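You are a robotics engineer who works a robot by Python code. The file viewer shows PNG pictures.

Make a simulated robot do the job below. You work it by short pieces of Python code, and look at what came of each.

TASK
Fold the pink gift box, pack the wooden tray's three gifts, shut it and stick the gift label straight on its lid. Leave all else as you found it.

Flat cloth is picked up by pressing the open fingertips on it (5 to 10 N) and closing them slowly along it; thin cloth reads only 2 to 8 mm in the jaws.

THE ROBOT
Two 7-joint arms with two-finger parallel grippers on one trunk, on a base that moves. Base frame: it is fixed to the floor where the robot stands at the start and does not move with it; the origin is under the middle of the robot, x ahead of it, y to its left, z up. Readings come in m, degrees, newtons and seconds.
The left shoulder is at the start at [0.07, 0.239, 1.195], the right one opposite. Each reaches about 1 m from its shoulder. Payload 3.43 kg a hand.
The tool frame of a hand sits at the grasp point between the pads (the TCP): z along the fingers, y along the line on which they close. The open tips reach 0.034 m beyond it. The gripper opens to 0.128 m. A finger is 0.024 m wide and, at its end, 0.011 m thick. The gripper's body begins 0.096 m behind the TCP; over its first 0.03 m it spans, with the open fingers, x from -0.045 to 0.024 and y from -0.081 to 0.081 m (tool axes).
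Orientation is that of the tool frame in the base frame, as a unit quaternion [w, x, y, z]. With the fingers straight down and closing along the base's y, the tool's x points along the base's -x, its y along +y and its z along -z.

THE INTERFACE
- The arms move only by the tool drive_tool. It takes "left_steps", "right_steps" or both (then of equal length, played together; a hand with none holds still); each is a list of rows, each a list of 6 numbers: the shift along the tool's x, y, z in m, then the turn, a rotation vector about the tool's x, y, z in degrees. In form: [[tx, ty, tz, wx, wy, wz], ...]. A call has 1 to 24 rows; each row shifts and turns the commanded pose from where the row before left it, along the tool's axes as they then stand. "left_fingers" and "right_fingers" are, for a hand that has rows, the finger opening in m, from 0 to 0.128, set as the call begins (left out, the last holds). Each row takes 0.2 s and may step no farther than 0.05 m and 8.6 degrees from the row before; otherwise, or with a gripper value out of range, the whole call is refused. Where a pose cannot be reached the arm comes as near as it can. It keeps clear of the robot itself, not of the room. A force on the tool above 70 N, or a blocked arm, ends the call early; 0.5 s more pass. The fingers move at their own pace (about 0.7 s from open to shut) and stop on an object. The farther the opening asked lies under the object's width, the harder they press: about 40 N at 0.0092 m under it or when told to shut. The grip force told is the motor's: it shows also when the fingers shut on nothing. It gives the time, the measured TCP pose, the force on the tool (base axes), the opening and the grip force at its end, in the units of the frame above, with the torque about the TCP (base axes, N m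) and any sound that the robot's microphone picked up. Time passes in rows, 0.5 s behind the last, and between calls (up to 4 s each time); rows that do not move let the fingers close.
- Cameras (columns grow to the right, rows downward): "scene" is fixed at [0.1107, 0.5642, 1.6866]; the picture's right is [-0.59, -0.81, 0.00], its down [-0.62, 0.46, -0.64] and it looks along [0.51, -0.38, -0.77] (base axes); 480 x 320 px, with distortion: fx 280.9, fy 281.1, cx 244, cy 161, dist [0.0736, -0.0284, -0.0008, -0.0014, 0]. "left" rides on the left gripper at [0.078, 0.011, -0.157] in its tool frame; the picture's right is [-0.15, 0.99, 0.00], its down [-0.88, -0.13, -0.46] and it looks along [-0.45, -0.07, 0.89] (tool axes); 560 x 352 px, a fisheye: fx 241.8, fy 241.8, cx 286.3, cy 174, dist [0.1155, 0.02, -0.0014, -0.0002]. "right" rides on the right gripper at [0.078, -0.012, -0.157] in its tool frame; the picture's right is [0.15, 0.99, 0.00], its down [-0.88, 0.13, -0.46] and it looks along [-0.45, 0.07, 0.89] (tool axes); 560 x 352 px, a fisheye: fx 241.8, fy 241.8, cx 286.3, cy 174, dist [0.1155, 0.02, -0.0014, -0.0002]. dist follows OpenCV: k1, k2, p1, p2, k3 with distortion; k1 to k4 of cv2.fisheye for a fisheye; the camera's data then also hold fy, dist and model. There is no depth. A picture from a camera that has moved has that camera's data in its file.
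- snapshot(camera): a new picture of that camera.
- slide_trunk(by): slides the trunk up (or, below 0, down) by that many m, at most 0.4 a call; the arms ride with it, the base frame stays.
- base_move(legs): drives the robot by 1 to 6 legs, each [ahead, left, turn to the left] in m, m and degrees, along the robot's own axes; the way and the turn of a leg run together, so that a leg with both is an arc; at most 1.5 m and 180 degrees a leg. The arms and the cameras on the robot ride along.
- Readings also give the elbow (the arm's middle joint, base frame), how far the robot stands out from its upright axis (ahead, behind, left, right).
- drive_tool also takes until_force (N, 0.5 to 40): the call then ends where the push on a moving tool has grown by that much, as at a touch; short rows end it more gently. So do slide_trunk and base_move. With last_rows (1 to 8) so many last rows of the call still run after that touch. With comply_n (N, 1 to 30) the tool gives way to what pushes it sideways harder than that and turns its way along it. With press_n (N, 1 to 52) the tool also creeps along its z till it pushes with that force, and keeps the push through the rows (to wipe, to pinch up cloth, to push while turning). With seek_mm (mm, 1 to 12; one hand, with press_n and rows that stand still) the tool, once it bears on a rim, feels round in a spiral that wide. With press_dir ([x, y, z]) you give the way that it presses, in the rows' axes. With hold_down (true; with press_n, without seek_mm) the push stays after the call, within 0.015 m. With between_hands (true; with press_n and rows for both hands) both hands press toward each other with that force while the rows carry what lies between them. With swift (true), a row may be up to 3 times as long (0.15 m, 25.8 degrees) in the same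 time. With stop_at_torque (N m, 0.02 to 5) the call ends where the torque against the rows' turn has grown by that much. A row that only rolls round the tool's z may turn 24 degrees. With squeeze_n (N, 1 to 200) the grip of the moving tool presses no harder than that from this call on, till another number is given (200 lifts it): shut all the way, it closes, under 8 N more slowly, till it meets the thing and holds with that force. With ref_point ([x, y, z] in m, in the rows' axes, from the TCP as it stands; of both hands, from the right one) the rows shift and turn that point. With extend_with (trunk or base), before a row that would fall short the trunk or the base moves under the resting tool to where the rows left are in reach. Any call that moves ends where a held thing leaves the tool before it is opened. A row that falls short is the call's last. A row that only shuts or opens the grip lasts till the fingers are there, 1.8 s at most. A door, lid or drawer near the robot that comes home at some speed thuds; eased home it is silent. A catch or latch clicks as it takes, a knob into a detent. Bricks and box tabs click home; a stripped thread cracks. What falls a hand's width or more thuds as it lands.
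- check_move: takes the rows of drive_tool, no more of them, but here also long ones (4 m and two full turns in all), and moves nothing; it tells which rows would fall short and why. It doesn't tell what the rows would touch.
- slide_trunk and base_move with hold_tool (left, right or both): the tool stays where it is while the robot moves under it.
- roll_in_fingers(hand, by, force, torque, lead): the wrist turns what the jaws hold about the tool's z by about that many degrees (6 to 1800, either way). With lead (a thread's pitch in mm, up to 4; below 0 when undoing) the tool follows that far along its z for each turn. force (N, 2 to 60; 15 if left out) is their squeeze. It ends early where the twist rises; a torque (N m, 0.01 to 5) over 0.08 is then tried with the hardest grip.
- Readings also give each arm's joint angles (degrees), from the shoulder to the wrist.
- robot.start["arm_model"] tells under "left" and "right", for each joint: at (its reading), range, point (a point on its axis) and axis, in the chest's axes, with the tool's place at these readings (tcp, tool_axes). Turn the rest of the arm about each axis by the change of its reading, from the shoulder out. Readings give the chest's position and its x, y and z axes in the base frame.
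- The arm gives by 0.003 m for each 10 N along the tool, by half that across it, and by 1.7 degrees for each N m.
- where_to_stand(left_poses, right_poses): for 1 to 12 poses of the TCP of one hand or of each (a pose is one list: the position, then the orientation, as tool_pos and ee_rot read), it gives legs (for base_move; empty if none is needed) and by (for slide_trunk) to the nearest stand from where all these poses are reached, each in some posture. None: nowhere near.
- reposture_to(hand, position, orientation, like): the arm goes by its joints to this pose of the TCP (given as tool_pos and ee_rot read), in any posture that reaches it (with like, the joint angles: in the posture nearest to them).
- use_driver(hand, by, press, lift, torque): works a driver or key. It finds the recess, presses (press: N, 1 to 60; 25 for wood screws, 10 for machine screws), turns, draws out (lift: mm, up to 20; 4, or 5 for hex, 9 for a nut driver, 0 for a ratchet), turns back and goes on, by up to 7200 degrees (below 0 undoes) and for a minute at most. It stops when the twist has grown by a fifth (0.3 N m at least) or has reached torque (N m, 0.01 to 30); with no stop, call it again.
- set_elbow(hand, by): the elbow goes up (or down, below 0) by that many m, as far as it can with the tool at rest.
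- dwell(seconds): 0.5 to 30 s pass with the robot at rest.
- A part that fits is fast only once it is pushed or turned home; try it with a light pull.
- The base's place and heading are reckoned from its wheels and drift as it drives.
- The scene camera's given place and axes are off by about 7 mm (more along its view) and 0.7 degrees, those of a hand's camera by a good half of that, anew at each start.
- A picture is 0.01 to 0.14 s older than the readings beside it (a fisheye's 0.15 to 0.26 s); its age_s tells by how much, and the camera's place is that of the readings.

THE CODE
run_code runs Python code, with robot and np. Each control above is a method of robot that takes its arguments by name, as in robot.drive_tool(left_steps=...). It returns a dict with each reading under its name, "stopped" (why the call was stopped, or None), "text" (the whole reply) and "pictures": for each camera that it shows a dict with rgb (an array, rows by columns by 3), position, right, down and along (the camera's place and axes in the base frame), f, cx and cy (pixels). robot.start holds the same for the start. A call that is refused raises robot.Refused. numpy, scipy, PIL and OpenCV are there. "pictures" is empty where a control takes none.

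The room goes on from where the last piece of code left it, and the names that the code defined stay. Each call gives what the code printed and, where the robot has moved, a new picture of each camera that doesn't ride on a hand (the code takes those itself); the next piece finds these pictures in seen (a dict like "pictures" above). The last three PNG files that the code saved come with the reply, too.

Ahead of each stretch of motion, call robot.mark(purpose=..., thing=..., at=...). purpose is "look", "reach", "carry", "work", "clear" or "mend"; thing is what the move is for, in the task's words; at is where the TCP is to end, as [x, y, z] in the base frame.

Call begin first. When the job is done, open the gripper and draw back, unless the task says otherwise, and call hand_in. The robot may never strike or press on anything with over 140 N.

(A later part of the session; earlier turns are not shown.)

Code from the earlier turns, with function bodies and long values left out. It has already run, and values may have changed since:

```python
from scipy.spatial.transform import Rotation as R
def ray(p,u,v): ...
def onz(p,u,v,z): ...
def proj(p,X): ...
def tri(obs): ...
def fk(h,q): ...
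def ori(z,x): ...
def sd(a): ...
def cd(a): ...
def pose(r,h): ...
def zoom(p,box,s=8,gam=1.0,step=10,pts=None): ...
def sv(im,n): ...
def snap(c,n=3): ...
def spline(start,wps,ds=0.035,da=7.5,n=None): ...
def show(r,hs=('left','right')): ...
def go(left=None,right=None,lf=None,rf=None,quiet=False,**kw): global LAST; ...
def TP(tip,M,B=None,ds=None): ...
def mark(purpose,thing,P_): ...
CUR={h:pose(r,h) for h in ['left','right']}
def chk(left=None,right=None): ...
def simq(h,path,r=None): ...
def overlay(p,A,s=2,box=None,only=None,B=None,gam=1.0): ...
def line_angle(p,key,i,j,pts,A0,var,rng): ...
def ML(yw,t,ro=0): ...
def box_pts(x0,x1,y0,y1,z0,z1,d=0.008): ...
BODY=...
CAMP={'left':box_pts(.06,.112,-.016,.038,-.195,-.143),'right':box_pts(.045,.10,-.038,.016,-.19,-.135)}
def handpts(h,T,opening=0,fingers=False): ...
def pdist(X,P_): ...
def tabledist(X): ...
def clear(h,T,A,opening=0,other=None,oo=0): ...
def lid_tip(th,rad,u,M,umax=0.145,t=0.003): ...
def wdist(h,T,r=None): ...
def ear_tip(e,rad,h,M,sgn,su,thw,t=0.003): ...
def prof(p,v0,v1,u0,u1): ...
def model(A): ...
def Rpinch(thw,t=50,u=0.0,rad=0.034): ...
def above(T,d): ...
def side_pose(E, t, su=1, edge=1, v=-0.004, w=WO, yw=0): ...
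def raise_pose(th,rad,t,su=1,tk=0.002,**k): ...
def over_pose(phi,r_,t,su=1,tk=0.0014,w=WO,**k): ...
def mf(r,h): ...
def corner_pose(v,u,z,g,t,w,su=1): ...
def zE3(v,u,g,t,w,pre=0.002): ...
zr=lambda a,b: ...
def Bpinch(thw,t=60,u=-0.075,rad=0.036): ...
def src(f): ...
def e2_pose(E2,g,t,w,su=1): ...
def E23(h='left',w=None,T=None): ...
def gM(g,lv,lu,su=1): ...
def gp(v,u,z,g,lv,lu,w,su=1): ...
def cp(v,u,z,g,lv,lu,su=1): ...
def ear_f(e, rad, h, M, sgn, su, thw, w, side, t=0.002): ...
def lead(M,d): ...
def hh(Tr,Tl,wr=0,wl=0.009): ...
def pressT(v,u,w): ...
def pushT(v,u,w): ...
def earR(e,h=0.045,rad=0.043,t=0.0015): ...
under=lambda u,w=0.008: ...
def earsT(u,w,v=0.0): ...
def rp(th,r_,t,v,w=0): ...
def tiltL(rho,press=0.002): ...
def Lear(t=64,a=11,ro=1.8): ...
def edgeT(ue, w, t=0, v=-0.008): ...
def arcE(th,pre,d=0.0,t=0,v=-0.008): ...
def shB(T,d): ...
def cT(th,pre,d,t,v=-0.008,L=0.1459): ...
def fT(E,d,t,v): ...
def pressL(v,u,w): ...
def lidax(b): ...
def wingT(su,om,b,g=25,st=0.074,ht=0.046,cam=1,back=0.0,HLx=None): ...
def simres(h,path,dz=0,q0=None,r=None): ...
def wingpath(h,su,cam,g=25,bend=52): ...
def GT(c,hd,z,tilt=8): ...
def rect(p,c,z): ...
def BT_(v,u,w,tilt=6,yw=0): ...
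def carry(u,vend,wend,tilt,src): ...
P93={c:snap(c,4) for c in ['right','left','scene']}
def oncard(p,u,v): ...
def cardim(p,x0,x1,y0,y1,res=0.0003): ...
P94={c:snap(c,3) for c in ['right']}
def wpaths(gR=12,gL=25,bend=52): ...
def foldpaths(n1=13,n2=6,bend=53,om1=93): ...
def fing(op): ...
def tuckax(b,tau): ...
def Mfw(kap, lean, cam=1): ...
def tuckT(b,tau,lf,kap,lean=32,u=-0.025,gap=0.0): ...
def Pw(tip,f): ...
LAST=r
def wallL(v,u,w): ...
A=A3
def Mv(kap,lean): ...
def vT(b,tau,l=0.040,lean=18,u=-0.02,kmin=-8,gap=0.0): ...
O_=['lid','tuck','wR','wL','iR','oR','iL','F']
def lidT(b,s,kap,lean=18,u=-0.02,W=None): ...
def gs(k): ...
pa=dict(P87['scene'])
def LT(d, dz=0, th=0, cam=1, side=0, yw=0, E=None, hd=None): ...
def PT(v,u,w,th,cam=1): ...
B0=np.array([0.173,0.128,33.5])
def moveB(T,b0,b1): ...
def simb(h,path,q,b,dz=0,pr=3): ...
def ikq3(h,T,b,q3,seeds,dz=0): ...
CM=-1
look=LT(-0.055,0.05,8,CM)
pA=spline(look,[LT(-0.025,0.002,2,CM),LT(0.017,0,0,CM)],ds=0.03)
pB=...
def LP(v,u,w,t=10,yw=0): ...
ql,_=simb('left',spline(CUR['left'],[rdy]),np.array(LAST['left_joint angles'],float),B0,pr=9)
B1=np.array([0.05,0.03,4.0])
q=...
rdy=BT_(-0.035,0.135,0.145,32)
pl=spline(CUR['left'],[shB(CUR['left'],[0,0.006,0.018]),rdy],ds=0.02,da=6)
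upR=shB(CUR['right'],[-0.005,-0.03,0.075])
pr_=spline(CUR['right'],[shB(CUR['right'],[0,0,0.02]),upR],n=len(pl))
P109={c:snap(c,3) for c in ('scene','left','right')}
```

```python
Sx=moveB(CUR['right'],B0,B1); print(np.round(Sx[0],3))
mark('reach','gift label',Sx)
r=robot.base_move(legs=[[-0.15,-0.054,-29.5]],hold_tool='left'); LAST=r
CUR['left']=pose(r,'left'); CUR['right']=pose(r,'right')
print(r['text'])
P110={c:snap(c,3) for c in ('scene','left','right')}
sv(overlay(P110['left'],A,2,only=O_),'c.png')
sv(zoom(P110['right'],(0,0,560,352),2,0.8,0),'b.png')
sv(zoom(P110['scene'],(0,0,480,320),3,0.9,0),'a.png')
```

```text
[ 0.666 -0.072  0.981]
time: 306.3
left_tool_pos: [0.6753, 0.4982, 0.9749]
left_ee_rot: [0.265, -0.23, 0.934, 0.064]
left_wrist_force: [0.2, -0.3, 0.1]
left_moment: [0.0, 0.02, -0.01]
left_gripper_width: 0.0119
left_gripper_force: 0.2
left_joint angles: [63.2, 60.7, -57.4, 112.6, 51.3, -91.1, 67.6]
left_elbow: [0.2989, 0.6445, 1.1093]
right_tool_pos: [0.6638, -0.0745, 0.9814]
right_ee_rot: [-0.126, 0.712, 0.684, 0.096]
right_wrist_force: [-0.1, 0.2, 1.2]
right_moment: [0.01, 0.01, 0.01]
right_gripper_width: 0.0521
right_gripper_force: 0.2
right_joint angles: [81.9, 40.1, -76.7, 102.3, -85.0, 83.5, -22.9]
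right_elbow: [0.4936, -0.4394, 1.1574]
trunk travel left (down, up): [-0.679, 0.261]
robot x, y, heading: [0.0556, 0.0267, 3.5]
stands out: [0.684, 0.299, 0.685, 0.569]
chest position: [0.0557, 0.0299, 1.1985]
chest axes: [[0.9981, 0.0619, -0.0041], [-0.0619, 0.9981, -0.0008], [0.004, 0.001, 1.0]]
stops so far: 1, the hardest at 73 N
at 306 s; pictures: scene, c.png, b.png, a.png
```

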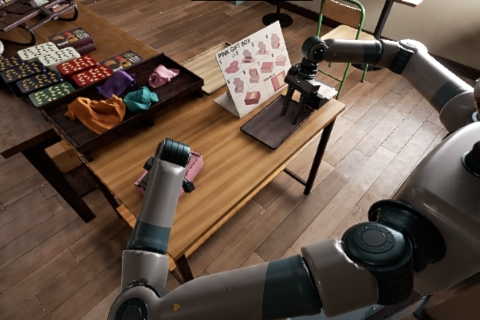

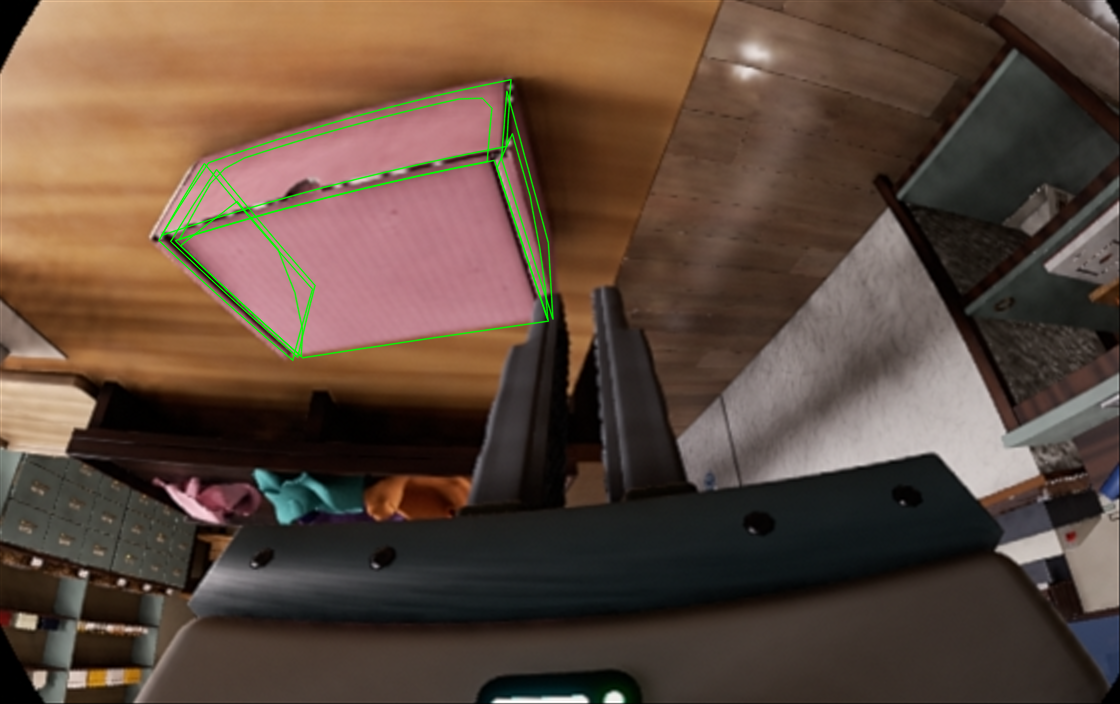

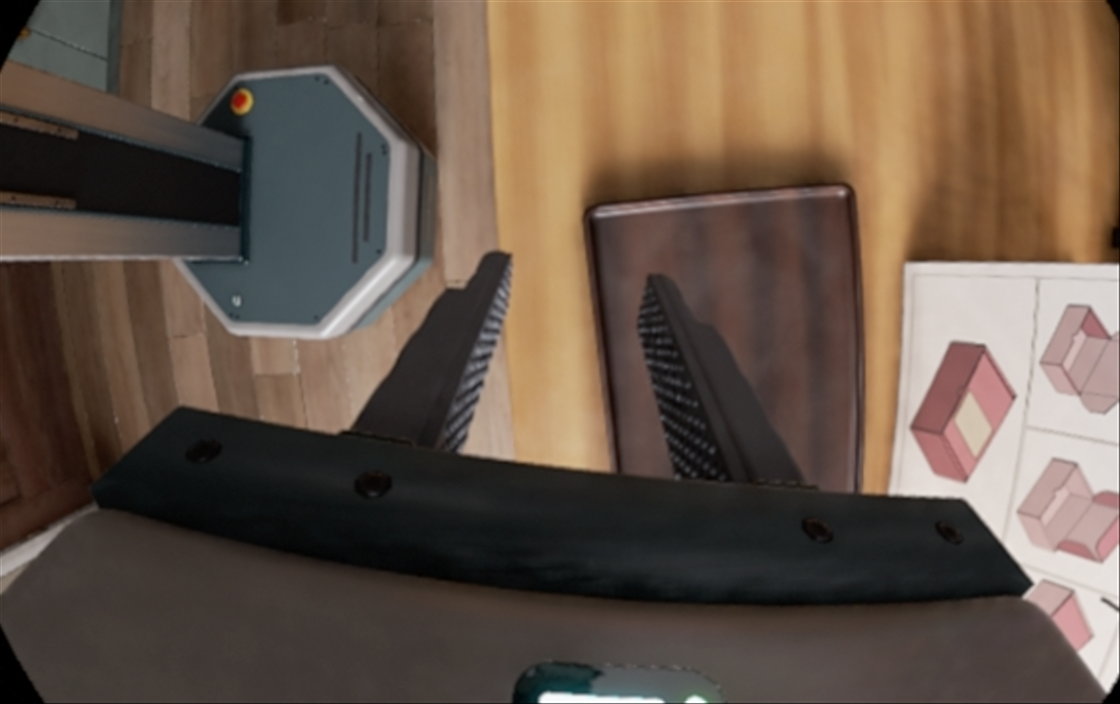

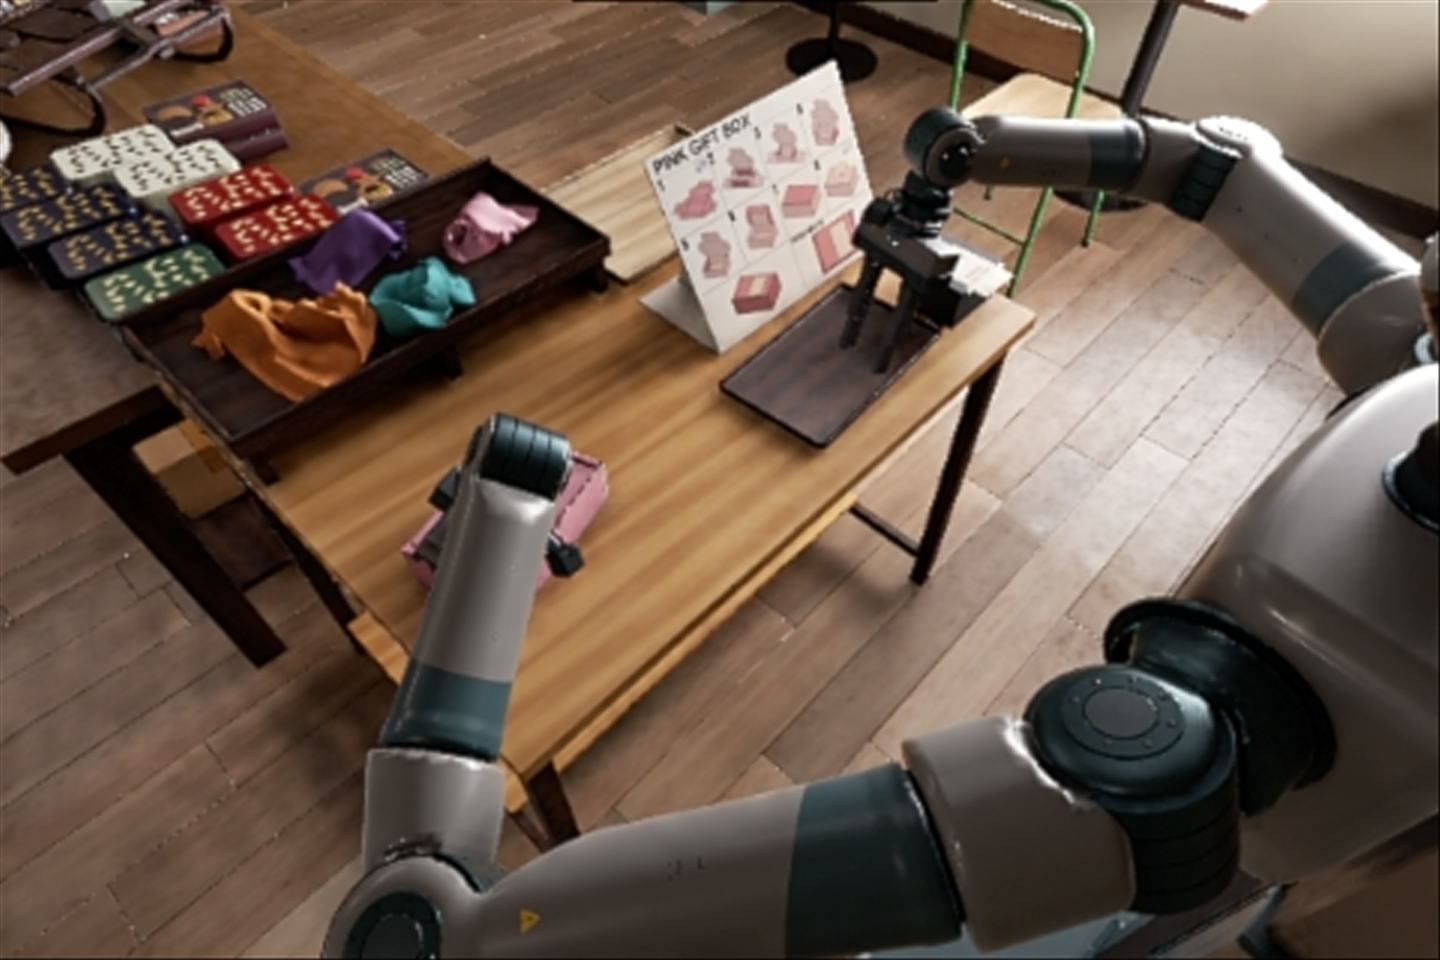

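```python
c0=np.array(LAST['chest position']); A0=np.array(LAST['chest axes']).T; B0=np.array([0.0556,0.0267,3.5])
look=LT(-0.055,0.055,12,CM)
qa=np.array(LAST['right_joint angles'],float)
for q3 in (-35,-55,-70):
    s=ikq3('right',look,B0,q3,[[10,90,q3,120,-70,-40,60]]); print(s)
    qb=np.array(s[0][0],float)
    for f in np.linspace(0,1,9):
        p,M,pts=fk('right',qa+(qb-qa)*f); p=c0+A0@p; M=A0@M
        X=p+np.vstack([BODY,CAMP['right']])@M.T
        print('  ',round(f,2),'tip',np.round(p+0.034*M[:,2],3),'z',np.round(M[:,2],2),'lowest body',round(X[:,2].min(),3),'elb',np.round(c0+A0@pts[3],2))
```

```text
[([-7, 91, -35, 123, -52, -39, 41], [0.19, -0.63, 1.19])]
   0.0 tip [ 0.659 -0.064  0.952] z [-0.03  0.31 -0.95] lowest body 1.059 elb [ 0.5  -0.43  1.16]
   0.12 tip [ 0.646 -0.048  0.922] z [-0.03  0.58 -0.81] lowest body 0.987 elb [ 0.46 -0.48  1.1 ]
   0.25 tip [ 0.645 -0.053  0.909] z [ 0.06  0.76 -0.64] lowest body 0.932 elb [ 0.41 -0.51  1.07]
   0.38 tip [ 0.653 -0.082  0.904] z [ 0.23  0.85 -0.48] lowest body 0.893 elb [ 0.35 -0.55  1.05]
   0.5 tip [ 0.666 -0.135  0.901] z [ 0.43  0.83 -0.37] lowest body 0.868 elb [ 0.3  -0.57  1.05]
   0.62 tip [ 0.675 -0.203  0.9  ] z [ 0.63  0.72 -0.3 ] lowest body 0.857 elb [ 0.25 -0.6   1.07]
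   0.75 tip [ 0.677 -0.28   0.902] z [ 0.79  0.55 -0.26] lowest body 0.857 elb [ 0.21 -0.62  1.1 ]
   0.88 tip [ 0.671 -0.356  0.91 ] z [ 0.9   0.36 -0.24] lowest body 0.865 elb [ 0.19 -0.63  1.14]
   1.0 tip [ 0.66  -0.423  0.925] z [ 0.97  0.16 -0.21] lowest body 0.88 elb [ 0.19 -0.63  1.19]
[([14, 91, -55, 123, -51, -38, 40], [0.18, -0.63, 1.18])]
   0.0 tip [ 0.659 -0.064  0.952] z [-0.03  0.31 -0.95] lowest body 1.059 elb [ 0.5  -0.43  1.16]
   0.12 tip [ 0.648 -0.051  0.926] z [-0.03  0.56 -0.83] lowest body 0.996 elb [ 0.46 -0.47  1.12]
   0.25 tip [ 0.647 -0.053  0.915] z [ 0.05  0.74 -0.68] lowest body 0.945 elb [ 0.42 -0.51  1.09]
   0.38 tip [ 0.655 -0.076  0.912] z [ 0.2   0.83 -0.52] lowest body 0.908 elb [ 0.37 -0.54  1.07]
   0.5 tip [ 0.667 -0.12   0.911] z [ 0.39  0.83 -0.4 ] lowest body 0.883 elb [ 0.32 -0.57  1.07]
   0.62 tip [ 0.679 -0.182  0.911] z [ 0.59  0.75 -0.31] lowest body 0.87 elb [ 0.27 -0.6   1.08]
   0.75 tip [ 0.684 -0.257  0.912] z [ 0.76  0.59 -0.26] lowest body 0.866 elb [ 0.23 -0.61  1.11]
   0.88 tip [ 0.678 -0.341  0.916] z [ 0.89  0.39 -0.24] lowest body 0.871 elb [ 0.2  -0.63  1.14]
   1.0 tip [ 0.662 -0.424  0.929] z [ 0.96  0.16 -0.21] lowest body 0.883 elb [ 0.18 -0.63  1.19]
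[([29, 91, -70, 123, -51, -38, 40], [0.18, -0.63, 1.18])]
   0.0 tip [ 0.659 -0.064  0.952] z [-0.03  0.31 -0.95] lowest body 1.059 elb [ 0.5  -0.43  1.16]
   0.12 tip [ 0.65  -0.053  0.928] z [-0.02  0.54 -0.84] lowest body 1.001 elb [ 0.46 -0.47  1.13]
   0.25 tip [ 0.649 -0.055  0.917] z [ 0.05  0.71 -0.7 ] lowest body 0.954 elb [ 0.42 -0.51  1.1 ]
   0.38 tip [ 0.656 -0.075  0.915] z [ 0.19  0.81 -0.55] lowest body 0.917 elb [ 0.38 -0.54  1.09]
   0.5 tip [ 0.668 -0.114  0.915] z [ 0.37  0.83 -0.43] lowest body 0.892 elb [ 0.33 -0.57  1.09]
   0.62 tip [ 0.681 -0.172  0.915] z [ 0.56  0.76 -0.33] lowest body 0.877 elb [ 0.29 -0.59  1.1 ]
   0.75 tip [ 0.687 -0.247  0.916] z [ 0.74  0.61 -0.27] lowest body 0.871 elb [ 0.25 -0.61  1.12]
   0.88 tip [ 0.681 -0.334  0.919] z [ 0.88  0.4  -0.24] lowest body 0.873 elb [ 0.21 -0.62  1.15]
   1.0 tip [ 0.661 -0.426  0.928] z [ 0.97  0.15 -0.21] lowest body 0.883 elb [ 0.18 -0.63  1.18]
at 306 s; pictures: none, as the robot has not moved
```

```python
def quat(M):
    x,y,z,w=R.from_matrix(M).as_quat(); return [float(w),float(x),float(y),float(z)]
look=LT(-0.055,0.065,14,CM)
s=ikq3('right',look,B0,-50,[[10,85,-50,120,-60,-35,50]]); print(s)
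mark('reach','gift label',look)
r=robot.reposture_to(hand='right',position=[float(x) for x in look[0]],orientation=quat(look[1]),like=[float(x) for x in s[0][0]]); LAST=r
CUR['right']=look
show(r)
P111={c:snap(c,3) for c in ('scene','right')}
sv(zoom(P111['right'],(0,0,560,352),2,0.8,0),'b.png')
sv(zoom(P111['scene'],(280,40,420,130),8,0.9,10),'a.png')
```

```text
[([11, 93, -50, 125, -46, -37, 37], [0.18, -0.63, 1.2])]
t 310.3 stopped: None
left tip(v,u,w) [-34.5 127.5 143.8] z [ 0.52 -0.01 -0.85] F [ 0.3 -0.5 -0.1] M [ 0.02 -0.    0.01] w 0.0119 0.1 q [ 63.  60. -57. 112.  52. -91.  67.] err [-0.6 -0.3  0.8] 0.0
right tip(v,u,w) [-497.7 -674.3  135.5] z [ 0.92 -0.31 -0.25] F [-0.7 -1.   0. ] M [-0.01  0.    0.03] w 0.0521 0.0 q [ 16.  93. -55. 126. -46. -37.  37.] err [ 0.3 -0.4 -0.4] 0.2
  | stops so far: 1, the hardest at 73 N
at 310 s; pictures: scene, b.png, a.png
```

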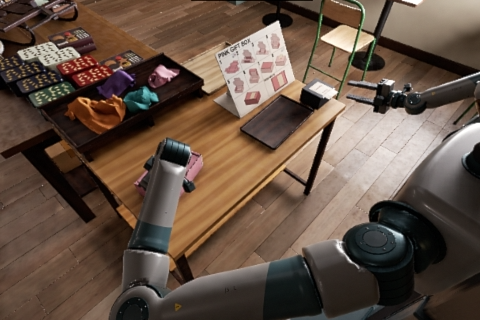

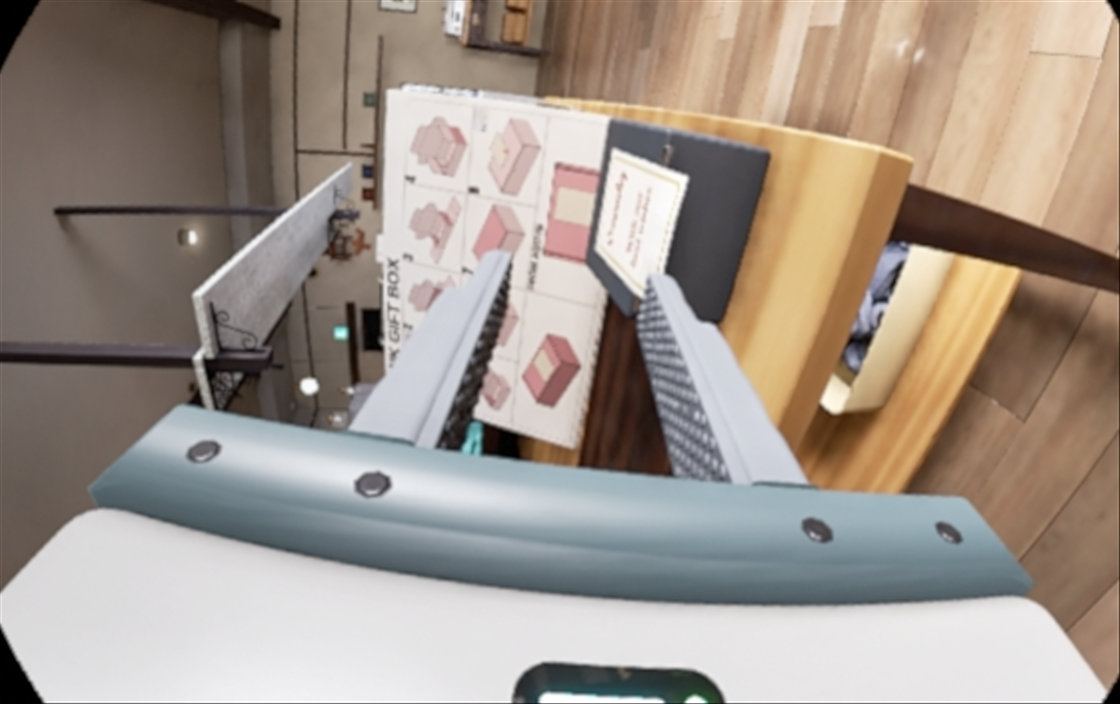

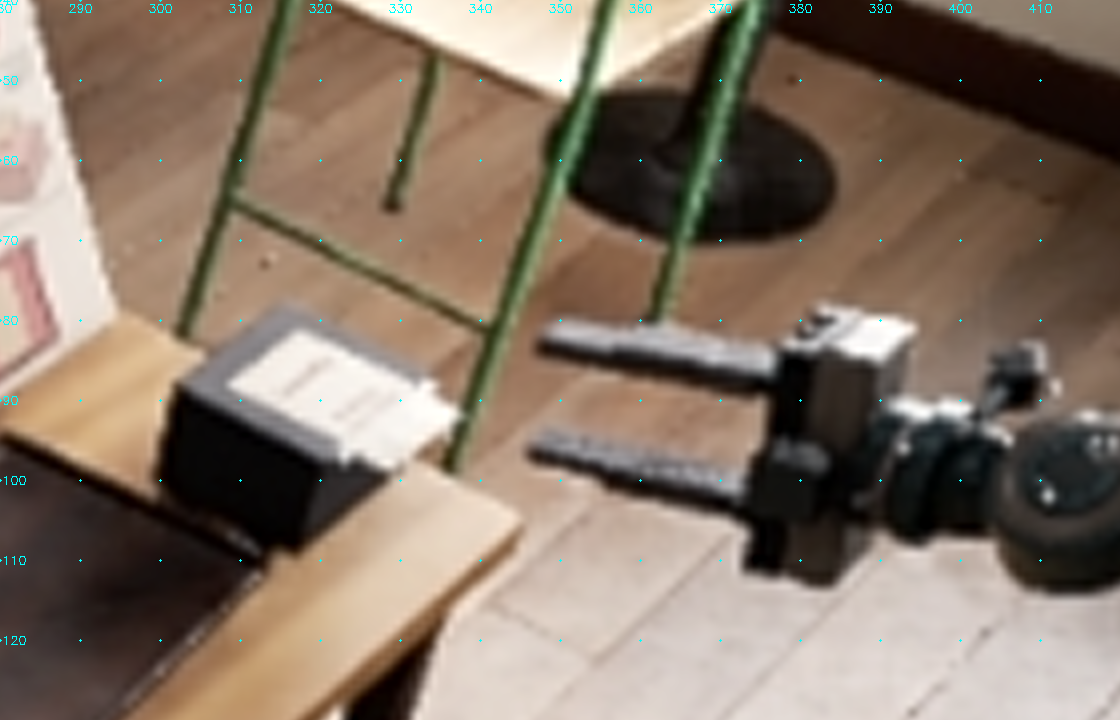

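```python
p=snap('right',6); P111['right']=p
sv(zoom(p,(280,50,395,170),10,1.0,5),'a.png')
sv(np.rot90(zoom(p,(225,30,345,190),8,1.2,0),-1).copy(),'b.png')
```

```text
at 310 s; pictures: a.png, b.png
```

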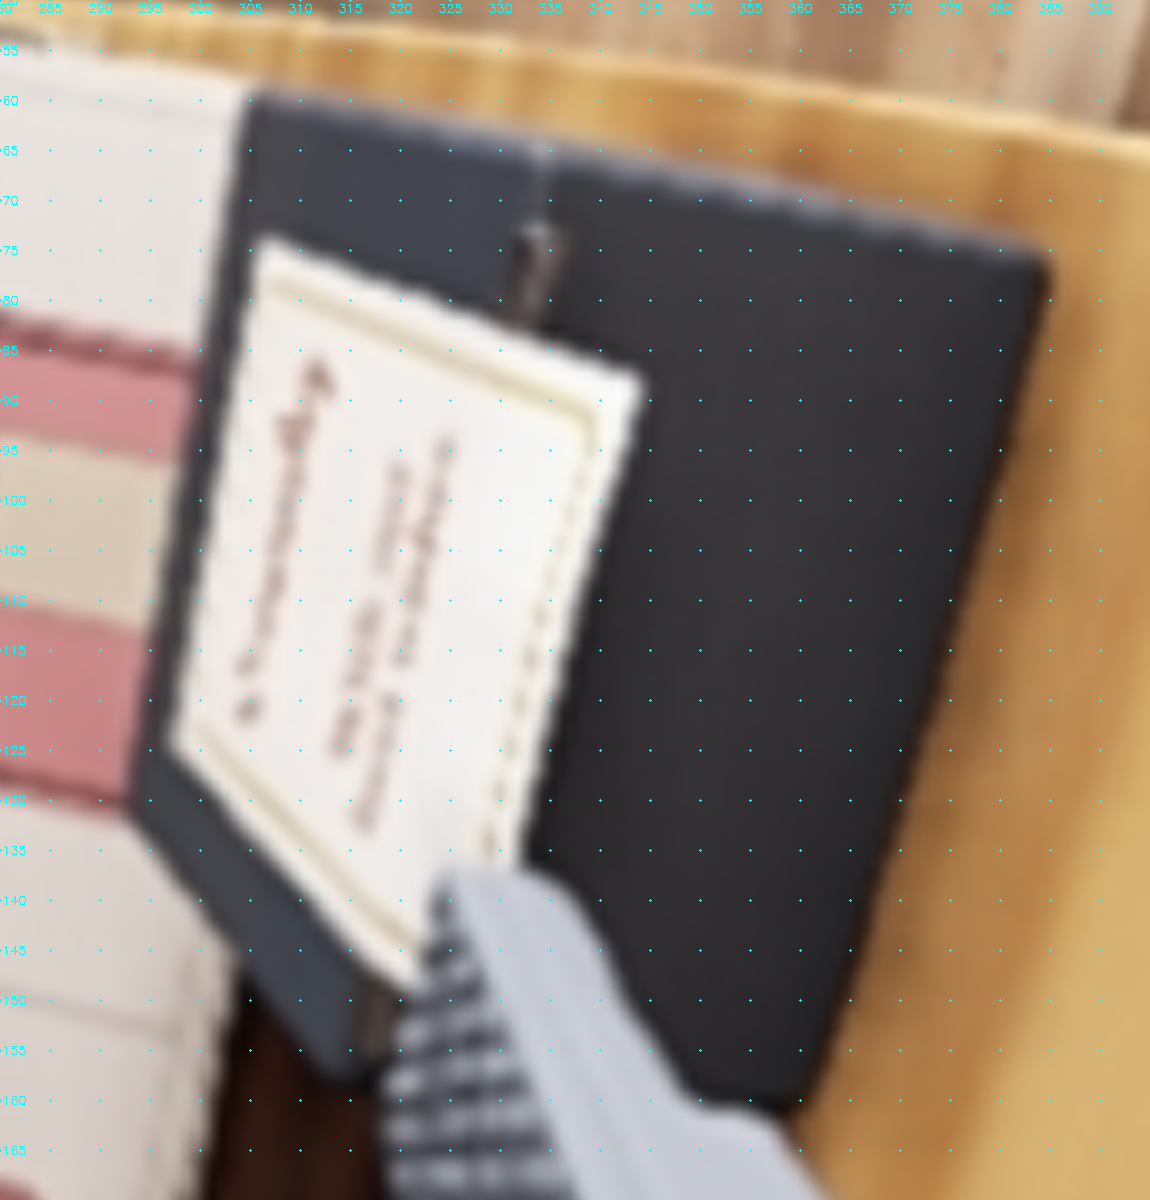

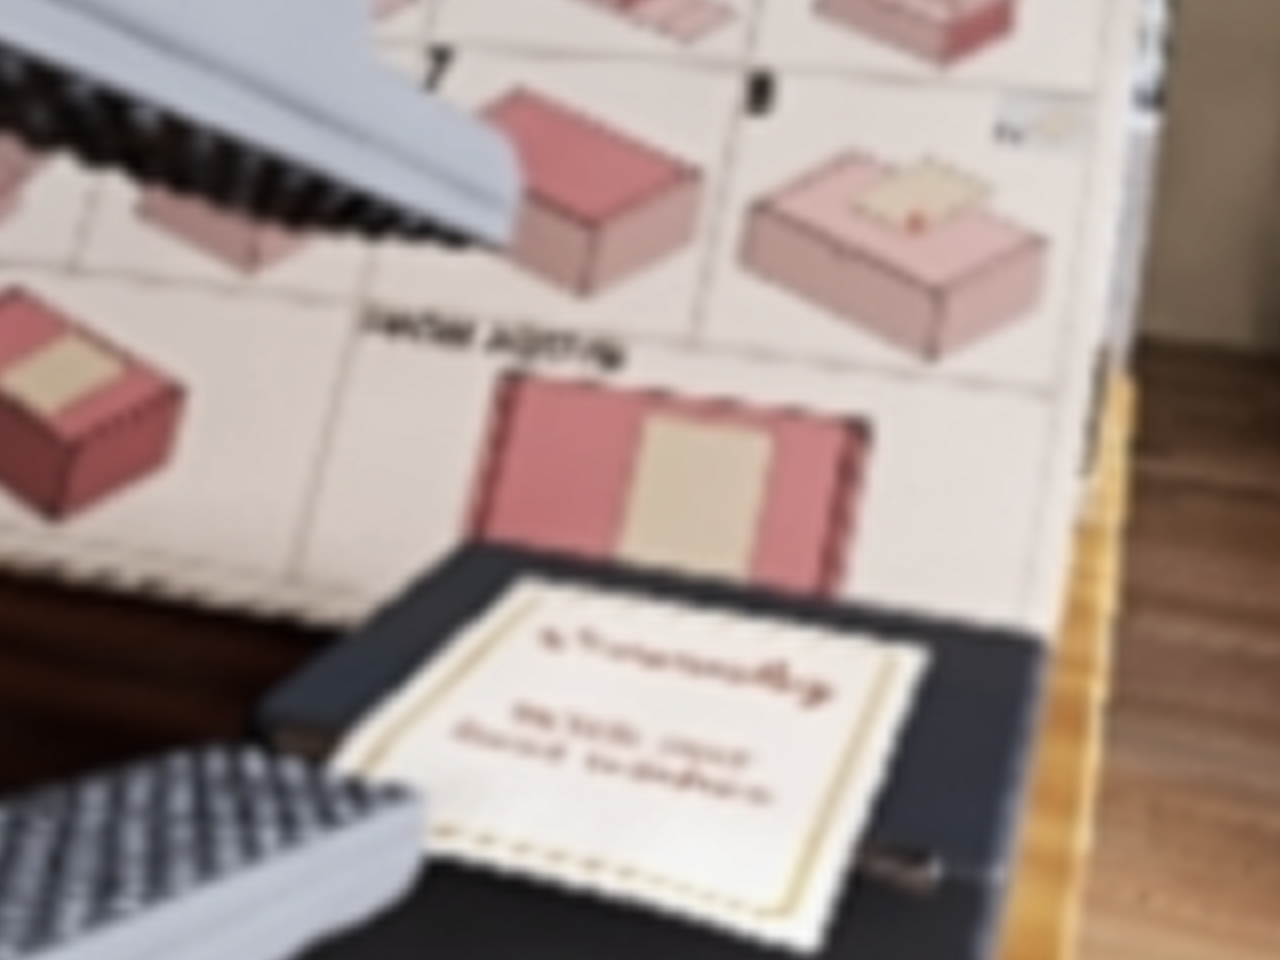

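```python
p=P111['right']
for nm,o in [('FR',[(p,306.2,73.3),(pa,317.3,81)]),('NR',[(p,344.7,87.7),(pa,338.2,92)]),('FL',[(p,296.7,124.3),(pa,308.3,88),(P93['right'],131,13),(P94['right'],78,12.7)]),
             ('bFL',[(p,292.3,130.8),(pa,302,87.7),(P93['right'],146.5,59.5),(P94['right'],103.5,78)]),('bNL',[(p,313,158),(pa,320,97.7)]),('bFR',[(p,305,59),(pa,315.5,77.7)]),('barR',[(p,335.5,72.7),(pa,335,88)])]:
    X,e=tri(o); print(nm,np.round(X,4),np.round(np.array(e)*1000,1))
print('bNR bottom',onz(p,385,76,0.8005))
for z in (0.872,0.875,0.878):
    FR,NR,FL=[onz(p,u,v,z)[:2] for u,v in [(306.2,73.3),(344.7,87.7),(296.7,124.3)]]
    N2=onz(p,331.8,136,z)[:2]; L2=onz(p,321.5,149.2,z)[:2]
    ang=lambda d: round(np.degrees(np.arctan2(d[1],d[0])),1)
    print(z,np.round([FR,NR,FL],4).tolist(),'len',round(np.linalg.norm(FR-NR),4),ang(FR-NR),ang(FL-L2),'wid',round(np.linalg.norm(FL-FR),4),ang(FL-FR)-90,ang(N2-NR)-90,'bNR',np.round(onz(p,334,64.5,z)[:2],4),'bar',np.round(onz(p,335.5,72.7,z)[:2],4))
```

```text
FR [ 0.8431 -0.4335  0.872 ] [1.2 1.2]
NR [ 0.7248 -0.4527  0.8695] [0.6 0.6]
FL [ 0.8271 -0.3555  0.8726] [2.8 0.5 1.8 0.9]
bFL [ 0.8491 -0.3321  0.8704] [2.6 2.9 2.5 2. ]
bNL [ 0.7444 -0.3505  0.871 ] [1. 1.]
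bFR [ 0.87   -0.4491  0.8697] [1.3 1.3]
barR [ 0.7528 -0.4607  0.8714] [0. 0.]
bNR bottom [ 0.7615056  -0.46758378  0.8005    ]
0.872 [[0.8465, -0.4334], [0.7214, -0.4539], [0.835, -0.3541]] len 0.1268 9.3 10.8 wid 0.0801 8.200000000000003 5.900000000000006 bNR [ 0.7613 -0.4678] bar [ 0.7517 -0.4609]
0.875 [[0.8379, -0.4353], [0.7159, -0.4553], [0.8267, -0.358]] len 0.1236 9.3 10.8 wid 0.0781 8.200000000000003 5.900000000000006 bNR [ 0.7548 -0.4689] bar [ 0.7455 -0.4622]
0.878 [[0.8293, -0.4372], [0.7104, -0.4567], [0.8184, -0.3619]] len 0.1205 9.3 10.8 wid 0.0761 8.200000000000003 5.900000000000006 bNR [ 0.7484 -0.47  ] bar [ 0.7393 -0.4634]
at 310 s; pictures: none, as the robot has not moved
```

```python
LE=np.array([0.7130,-0.4170,0.8735]); LH=9.5
T1=LT(-0.002,0,1,CM)
path=spline(CUR['right'],[LT(-0.035,0.012,4,CM),T1],ds=0.02,da=4)
print(len(path)); chk(right=path); simq('right',path)
mark('reach','gift label',LT(0.016,0,1,CM))
r=go(right=path,rf=0.03)
P112={c:snap(c,5) for c in ('right',)}
sv(zoom(P112['right'],(0,0,560,352),2,0.8,0),'b.png')
sv(zoom(P112['right'],(230,50,370,190),8,1.0,5),'a.png')
print(pose(r,'right')[0],T1[0])
```

```text
5
every row is in reach
2 [ 12.  82. -57. 114. -68. -43.  50.] 0.0 elb [-1.   -0.63  0.31]
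4 [ 15.  75. -56. 107. -73. -41.  52.] 0.0 elb [-0.98 -0.63  0.27]
t 311.8 stopped: None
right tip(v,u,w) [-453.4 -695.2   71. ] z [ 0.95 -0.32 -0.02] F [-0.3  0.6 -0.3] M [-0.01  0.03  0.  ] w 0.0294 0.1 q [ 10.  75. -50. 108. -73. -40.  52.] err [-1.   0.6  0.6] 0.3
  | right joints allow a turn about the tool's z of: [120.0, -220.0]
  | stops so far: 1, the hardest at 73 N
[ 0.6763 -0.4229  0.8747] [ 0.67749883 -0.42294086  0.87409338]
at 312 s; pictures: scene, b.png, a.png
```

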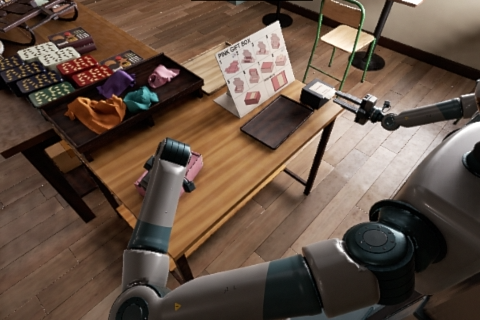

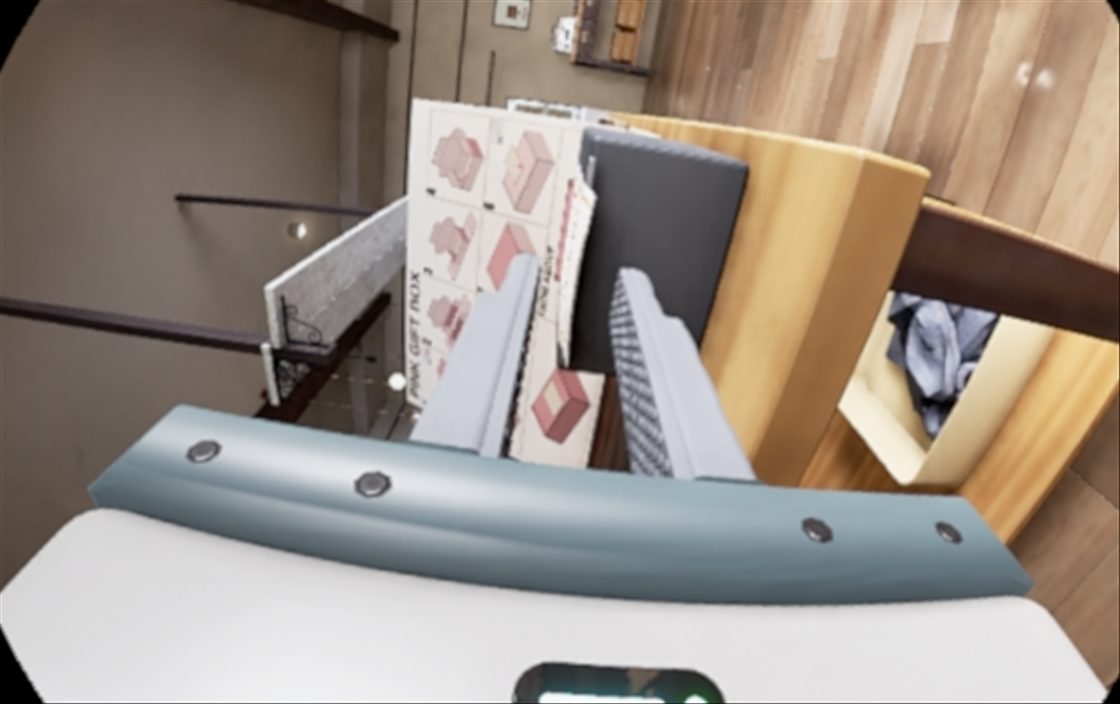

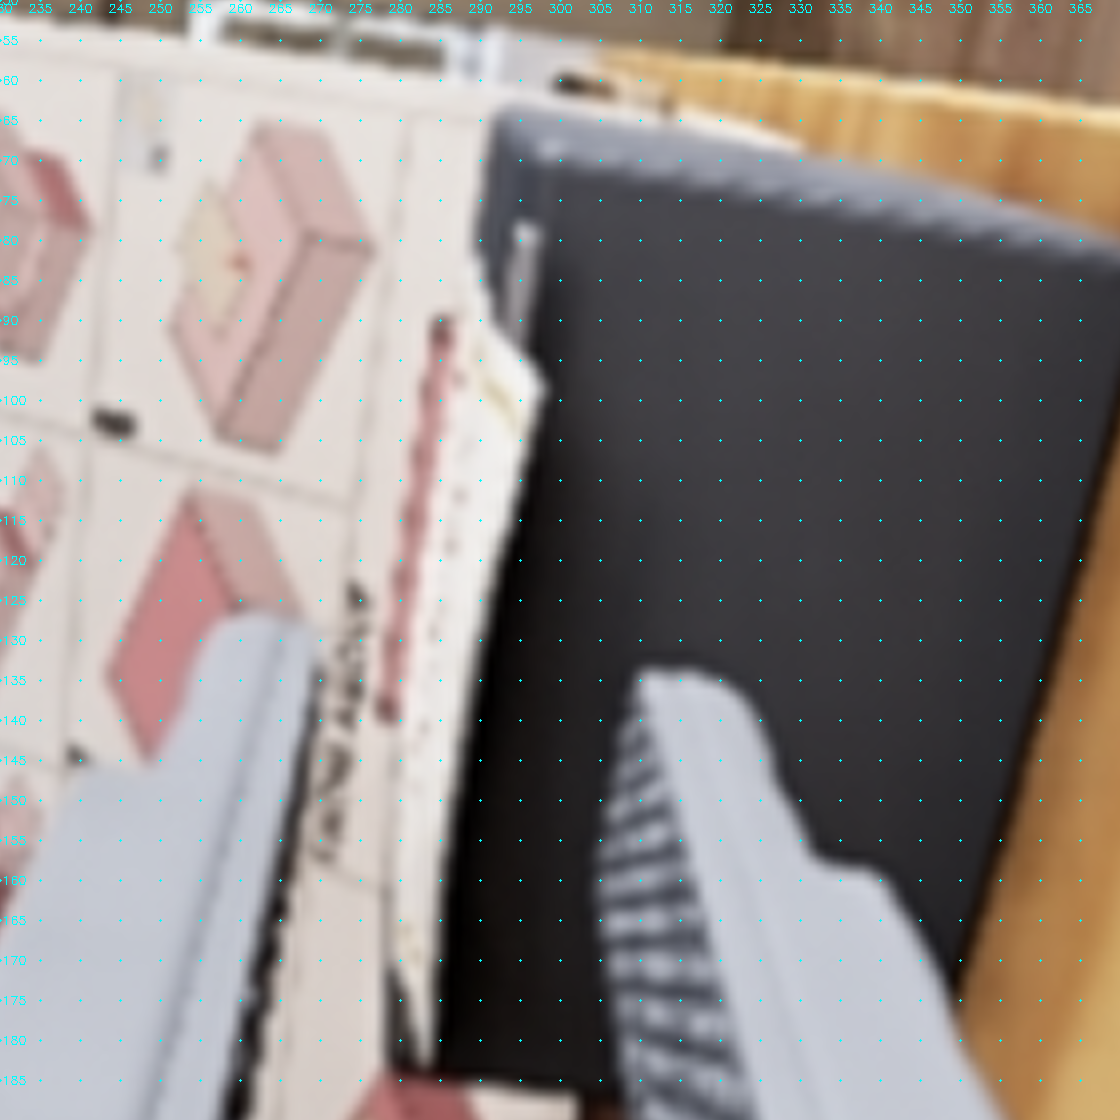

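```python
p2=P112['right']; p=P111['right']
fL=np.array([cd(LH),sd(LH),0]); lL=np.array([-sd(LH),cd(LH),0])
def inL(X): d=np.array(X)-LE; return np.round([d@fL*1000,d@lL*1000,d[2]*1000],1)
for nm,o in [('NR',[(p,344.7,87.7),(p2,298.2,97.8)]),('NL',[(p2,283.7,184),(pa,329.3,99.2)]),('barR',[(p,335.3,72.5),(p2,296,78)]),('bNR',[(p,334,65),(p2,298.5,68.5)]),('FR',[(p,306.2,73.3),(p2,289,80.5)])]:
    X,e=tri(o); print(nm,np.round(X,4),inL(X),np.round(np.array(e)*1000,1))
o=np.array(p2['position'])
for d0 in (0,0.004):
    for u,v in [(298.2,97.8),(295.5,109),(292,120),(289,135),(286.5,150),(284.8,166),(283.7,184)]:
        d=ray(p2,u,v); t=(d0-(o-LE)@fL)/(d@fL); print(d0,inL(o+t*d),end=' ')
    print()
t,M=pose(LAST,'right')
for sy in (-1,1): print('finger corner',np.round(proj(p2,t+M@[0.012,sy*0.0147,0.034]),1), inL(t+M@[0.012,sy*0.0147,0.034]))
```

```text
NR [ 0.7226 -0.4524  0.871 ] [  3.6 -36.5  -2.5] [1.1 1.1]
NL [ 0.7102 -0.3759  0.8709] [ 4.  41.  -2.6] [0.4 0.4]
barR [ 0.749  -0.4606  0.8734] [ 28.4 -49.   -0.1] [1. 1.]
bNR [ 0.761  -0.4664  0.8718] [ 39.2 -56.6  -1.7] [0.9 0.9]
FR [ 0.8372 -0.4344  0.875 ] [119.6 -37.6   1.5] [1.1 1.1]
0 [  0.  -36.   -2.4] 0 [  0.  -27.2  -1.8] 0 [  0.  -18.3  -0.5] 0 [-0.  -5.8 -0.1] 0 [ 0.   7.1 -0.1] 0 [ 0.  21.6 -0.9] 0 [-0.  39.  -2.6] 
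0.004 [  4.  -35.4  -2.7] 0.004 [  4.  -26.4  -2.1] 0.004 [  4.  -17.3  -0.9] 0.004 [ 4.  -4.6 -0.5] 0.004 [ 4.   8.7 -0.5] 0.004 [ 4.  23.5 -1.3] 0.004 [ 4.  41.3 -2.9] 
finger corner [[270.7 126.3]] [ -2.8 -11.7  15.1]
finger corner [[308.2 132. ]] [ -3.5 -11.7 -14.3]
at 312 s; pictures: none, as the robot has not moved
```

```python
TG=LT(0.0212,-0.0008,1,CM,side=0.0025)
path=spline(CUR['right'],[TG],n=3)
mark('reach','gift label',TG)
r=go(right=path,rf=0.016)
r=go(right=[TG],rf=0.0)
t,M=pose(r,'right'); print(inL(t+0.034*M[:,2]))
P113={c:snap(c,5) for c in ('right',)}
sv(zoom(P113['right'],(230,50,370,220),7,1.0,10),'a.png')
GR=pose(r,'right')
```

```text
t 312.9 stopped: None
right tip(v,u,w) [-429.8 -701.3   70.7] z [ 0.95 -0.32 -0.02] F [-0.2  0.3  0.5] M [-0.01  0.    0.01] w 0.0157 0.0 q [ 12.  72. -50. 105. -72. -37.  49.] err [-0.2 -0.4  1. ] 0.3
  | right joints allow a turn about the tool's z of: [360.0, -220.0]
  | stops so far: 1, the hardest at 73 N
t 318.0 stopped: None
right tip(v,u,w) [-429.2 -699.5   71.9] z [ 0.95 -0.32 -0.01] F [-1.6  1.8  3.9] M [ 0.03 -0.21  0.08] w 0.0004 7.7 q [ 12.  72. -50. 105. -73. -37.  50.] err [0.4 1.3 2. ] 0.3
  | left_mean force: [-0.03, 0.01, -0.13]
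  | right_mean force: [-0.73, 0.14, 3.83]
  | right joints allow a turn about the tool's z of: [360.0, -220.0]
  | stops so far: 1, the hardest at 73 N
[21.2  3.9  1.4]
at 318 s; pictures: scene, a.png
```

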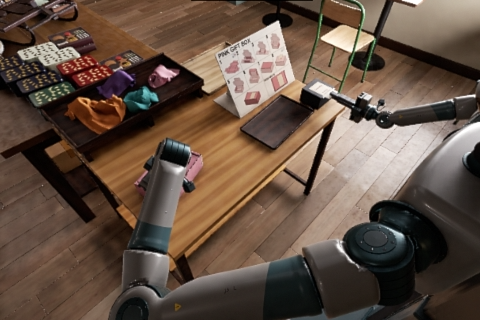

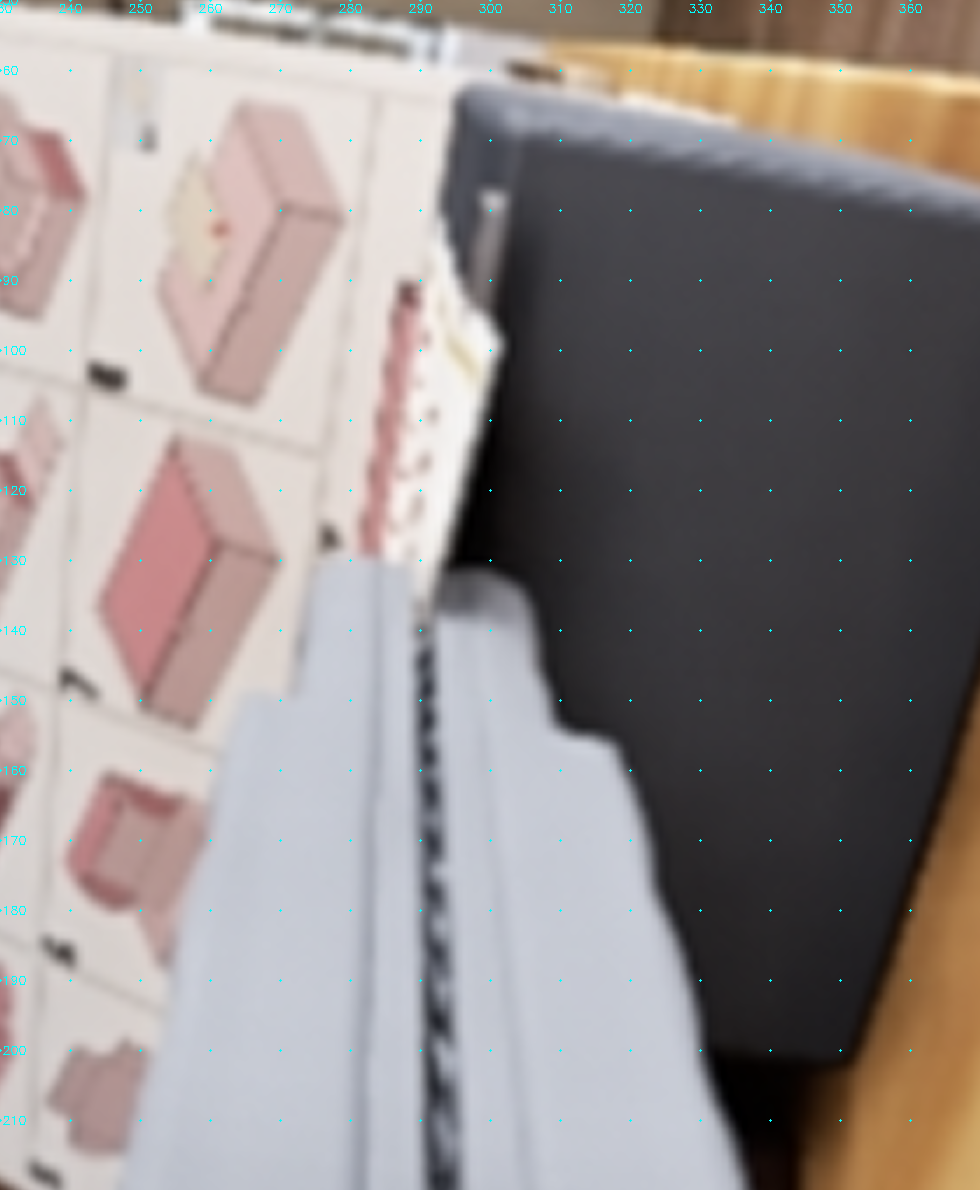

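```python
wp=[LT(0.0225,0.004,3,CM,side=0.003),LT(0.026,0.012,7,CM,side=0.003),LT(0.033,0.03,12,CM,side=0.003),LT(0.047,0.071,15,CM,side=0.003),LT(0.047,0.10,15,CM,side=0.003)]
path=spline(CUR['right'],wp,ds=0.008,da=2.5)
print(len(path)); chk(right=path)
mark('work','gift label',path[-1])
r=go(right=path,until_force=12)
t,M=pose(r,'right'); print(inL(t+0.034*M[:,2]))
P114={c:snap(c,5) for c in ('right','scene')}
sv(zoom(P114['right'],(180,20,460,250),4,1.0,20),'a.png')
sv(zoom(P114['scene'],(280,40,420,130),8,0.9,10),'b.png')
```

```text
15
every row is in reach
t 323.1 stopped: None
right tip(v,u,w) [-405.1 -706.6  170.1] z [ 0.91 -0.31 -0.26] F [0.2 1.2 0.3] M [-0.01 -0.   -0.01] w 0.0004 8.3 q [ 36.  82. -57. 117. -12. -28.   4.] err [ 0.1  2.2 -0.3] 0.4
  | right joints allow a turn about the tool's z of: [360.0, -190.0]
  | stops so far: 1, the hardest at 73 N
[46.3  4.9 99.6]
at 323 s; pictures: scene, a.png, b.png
```

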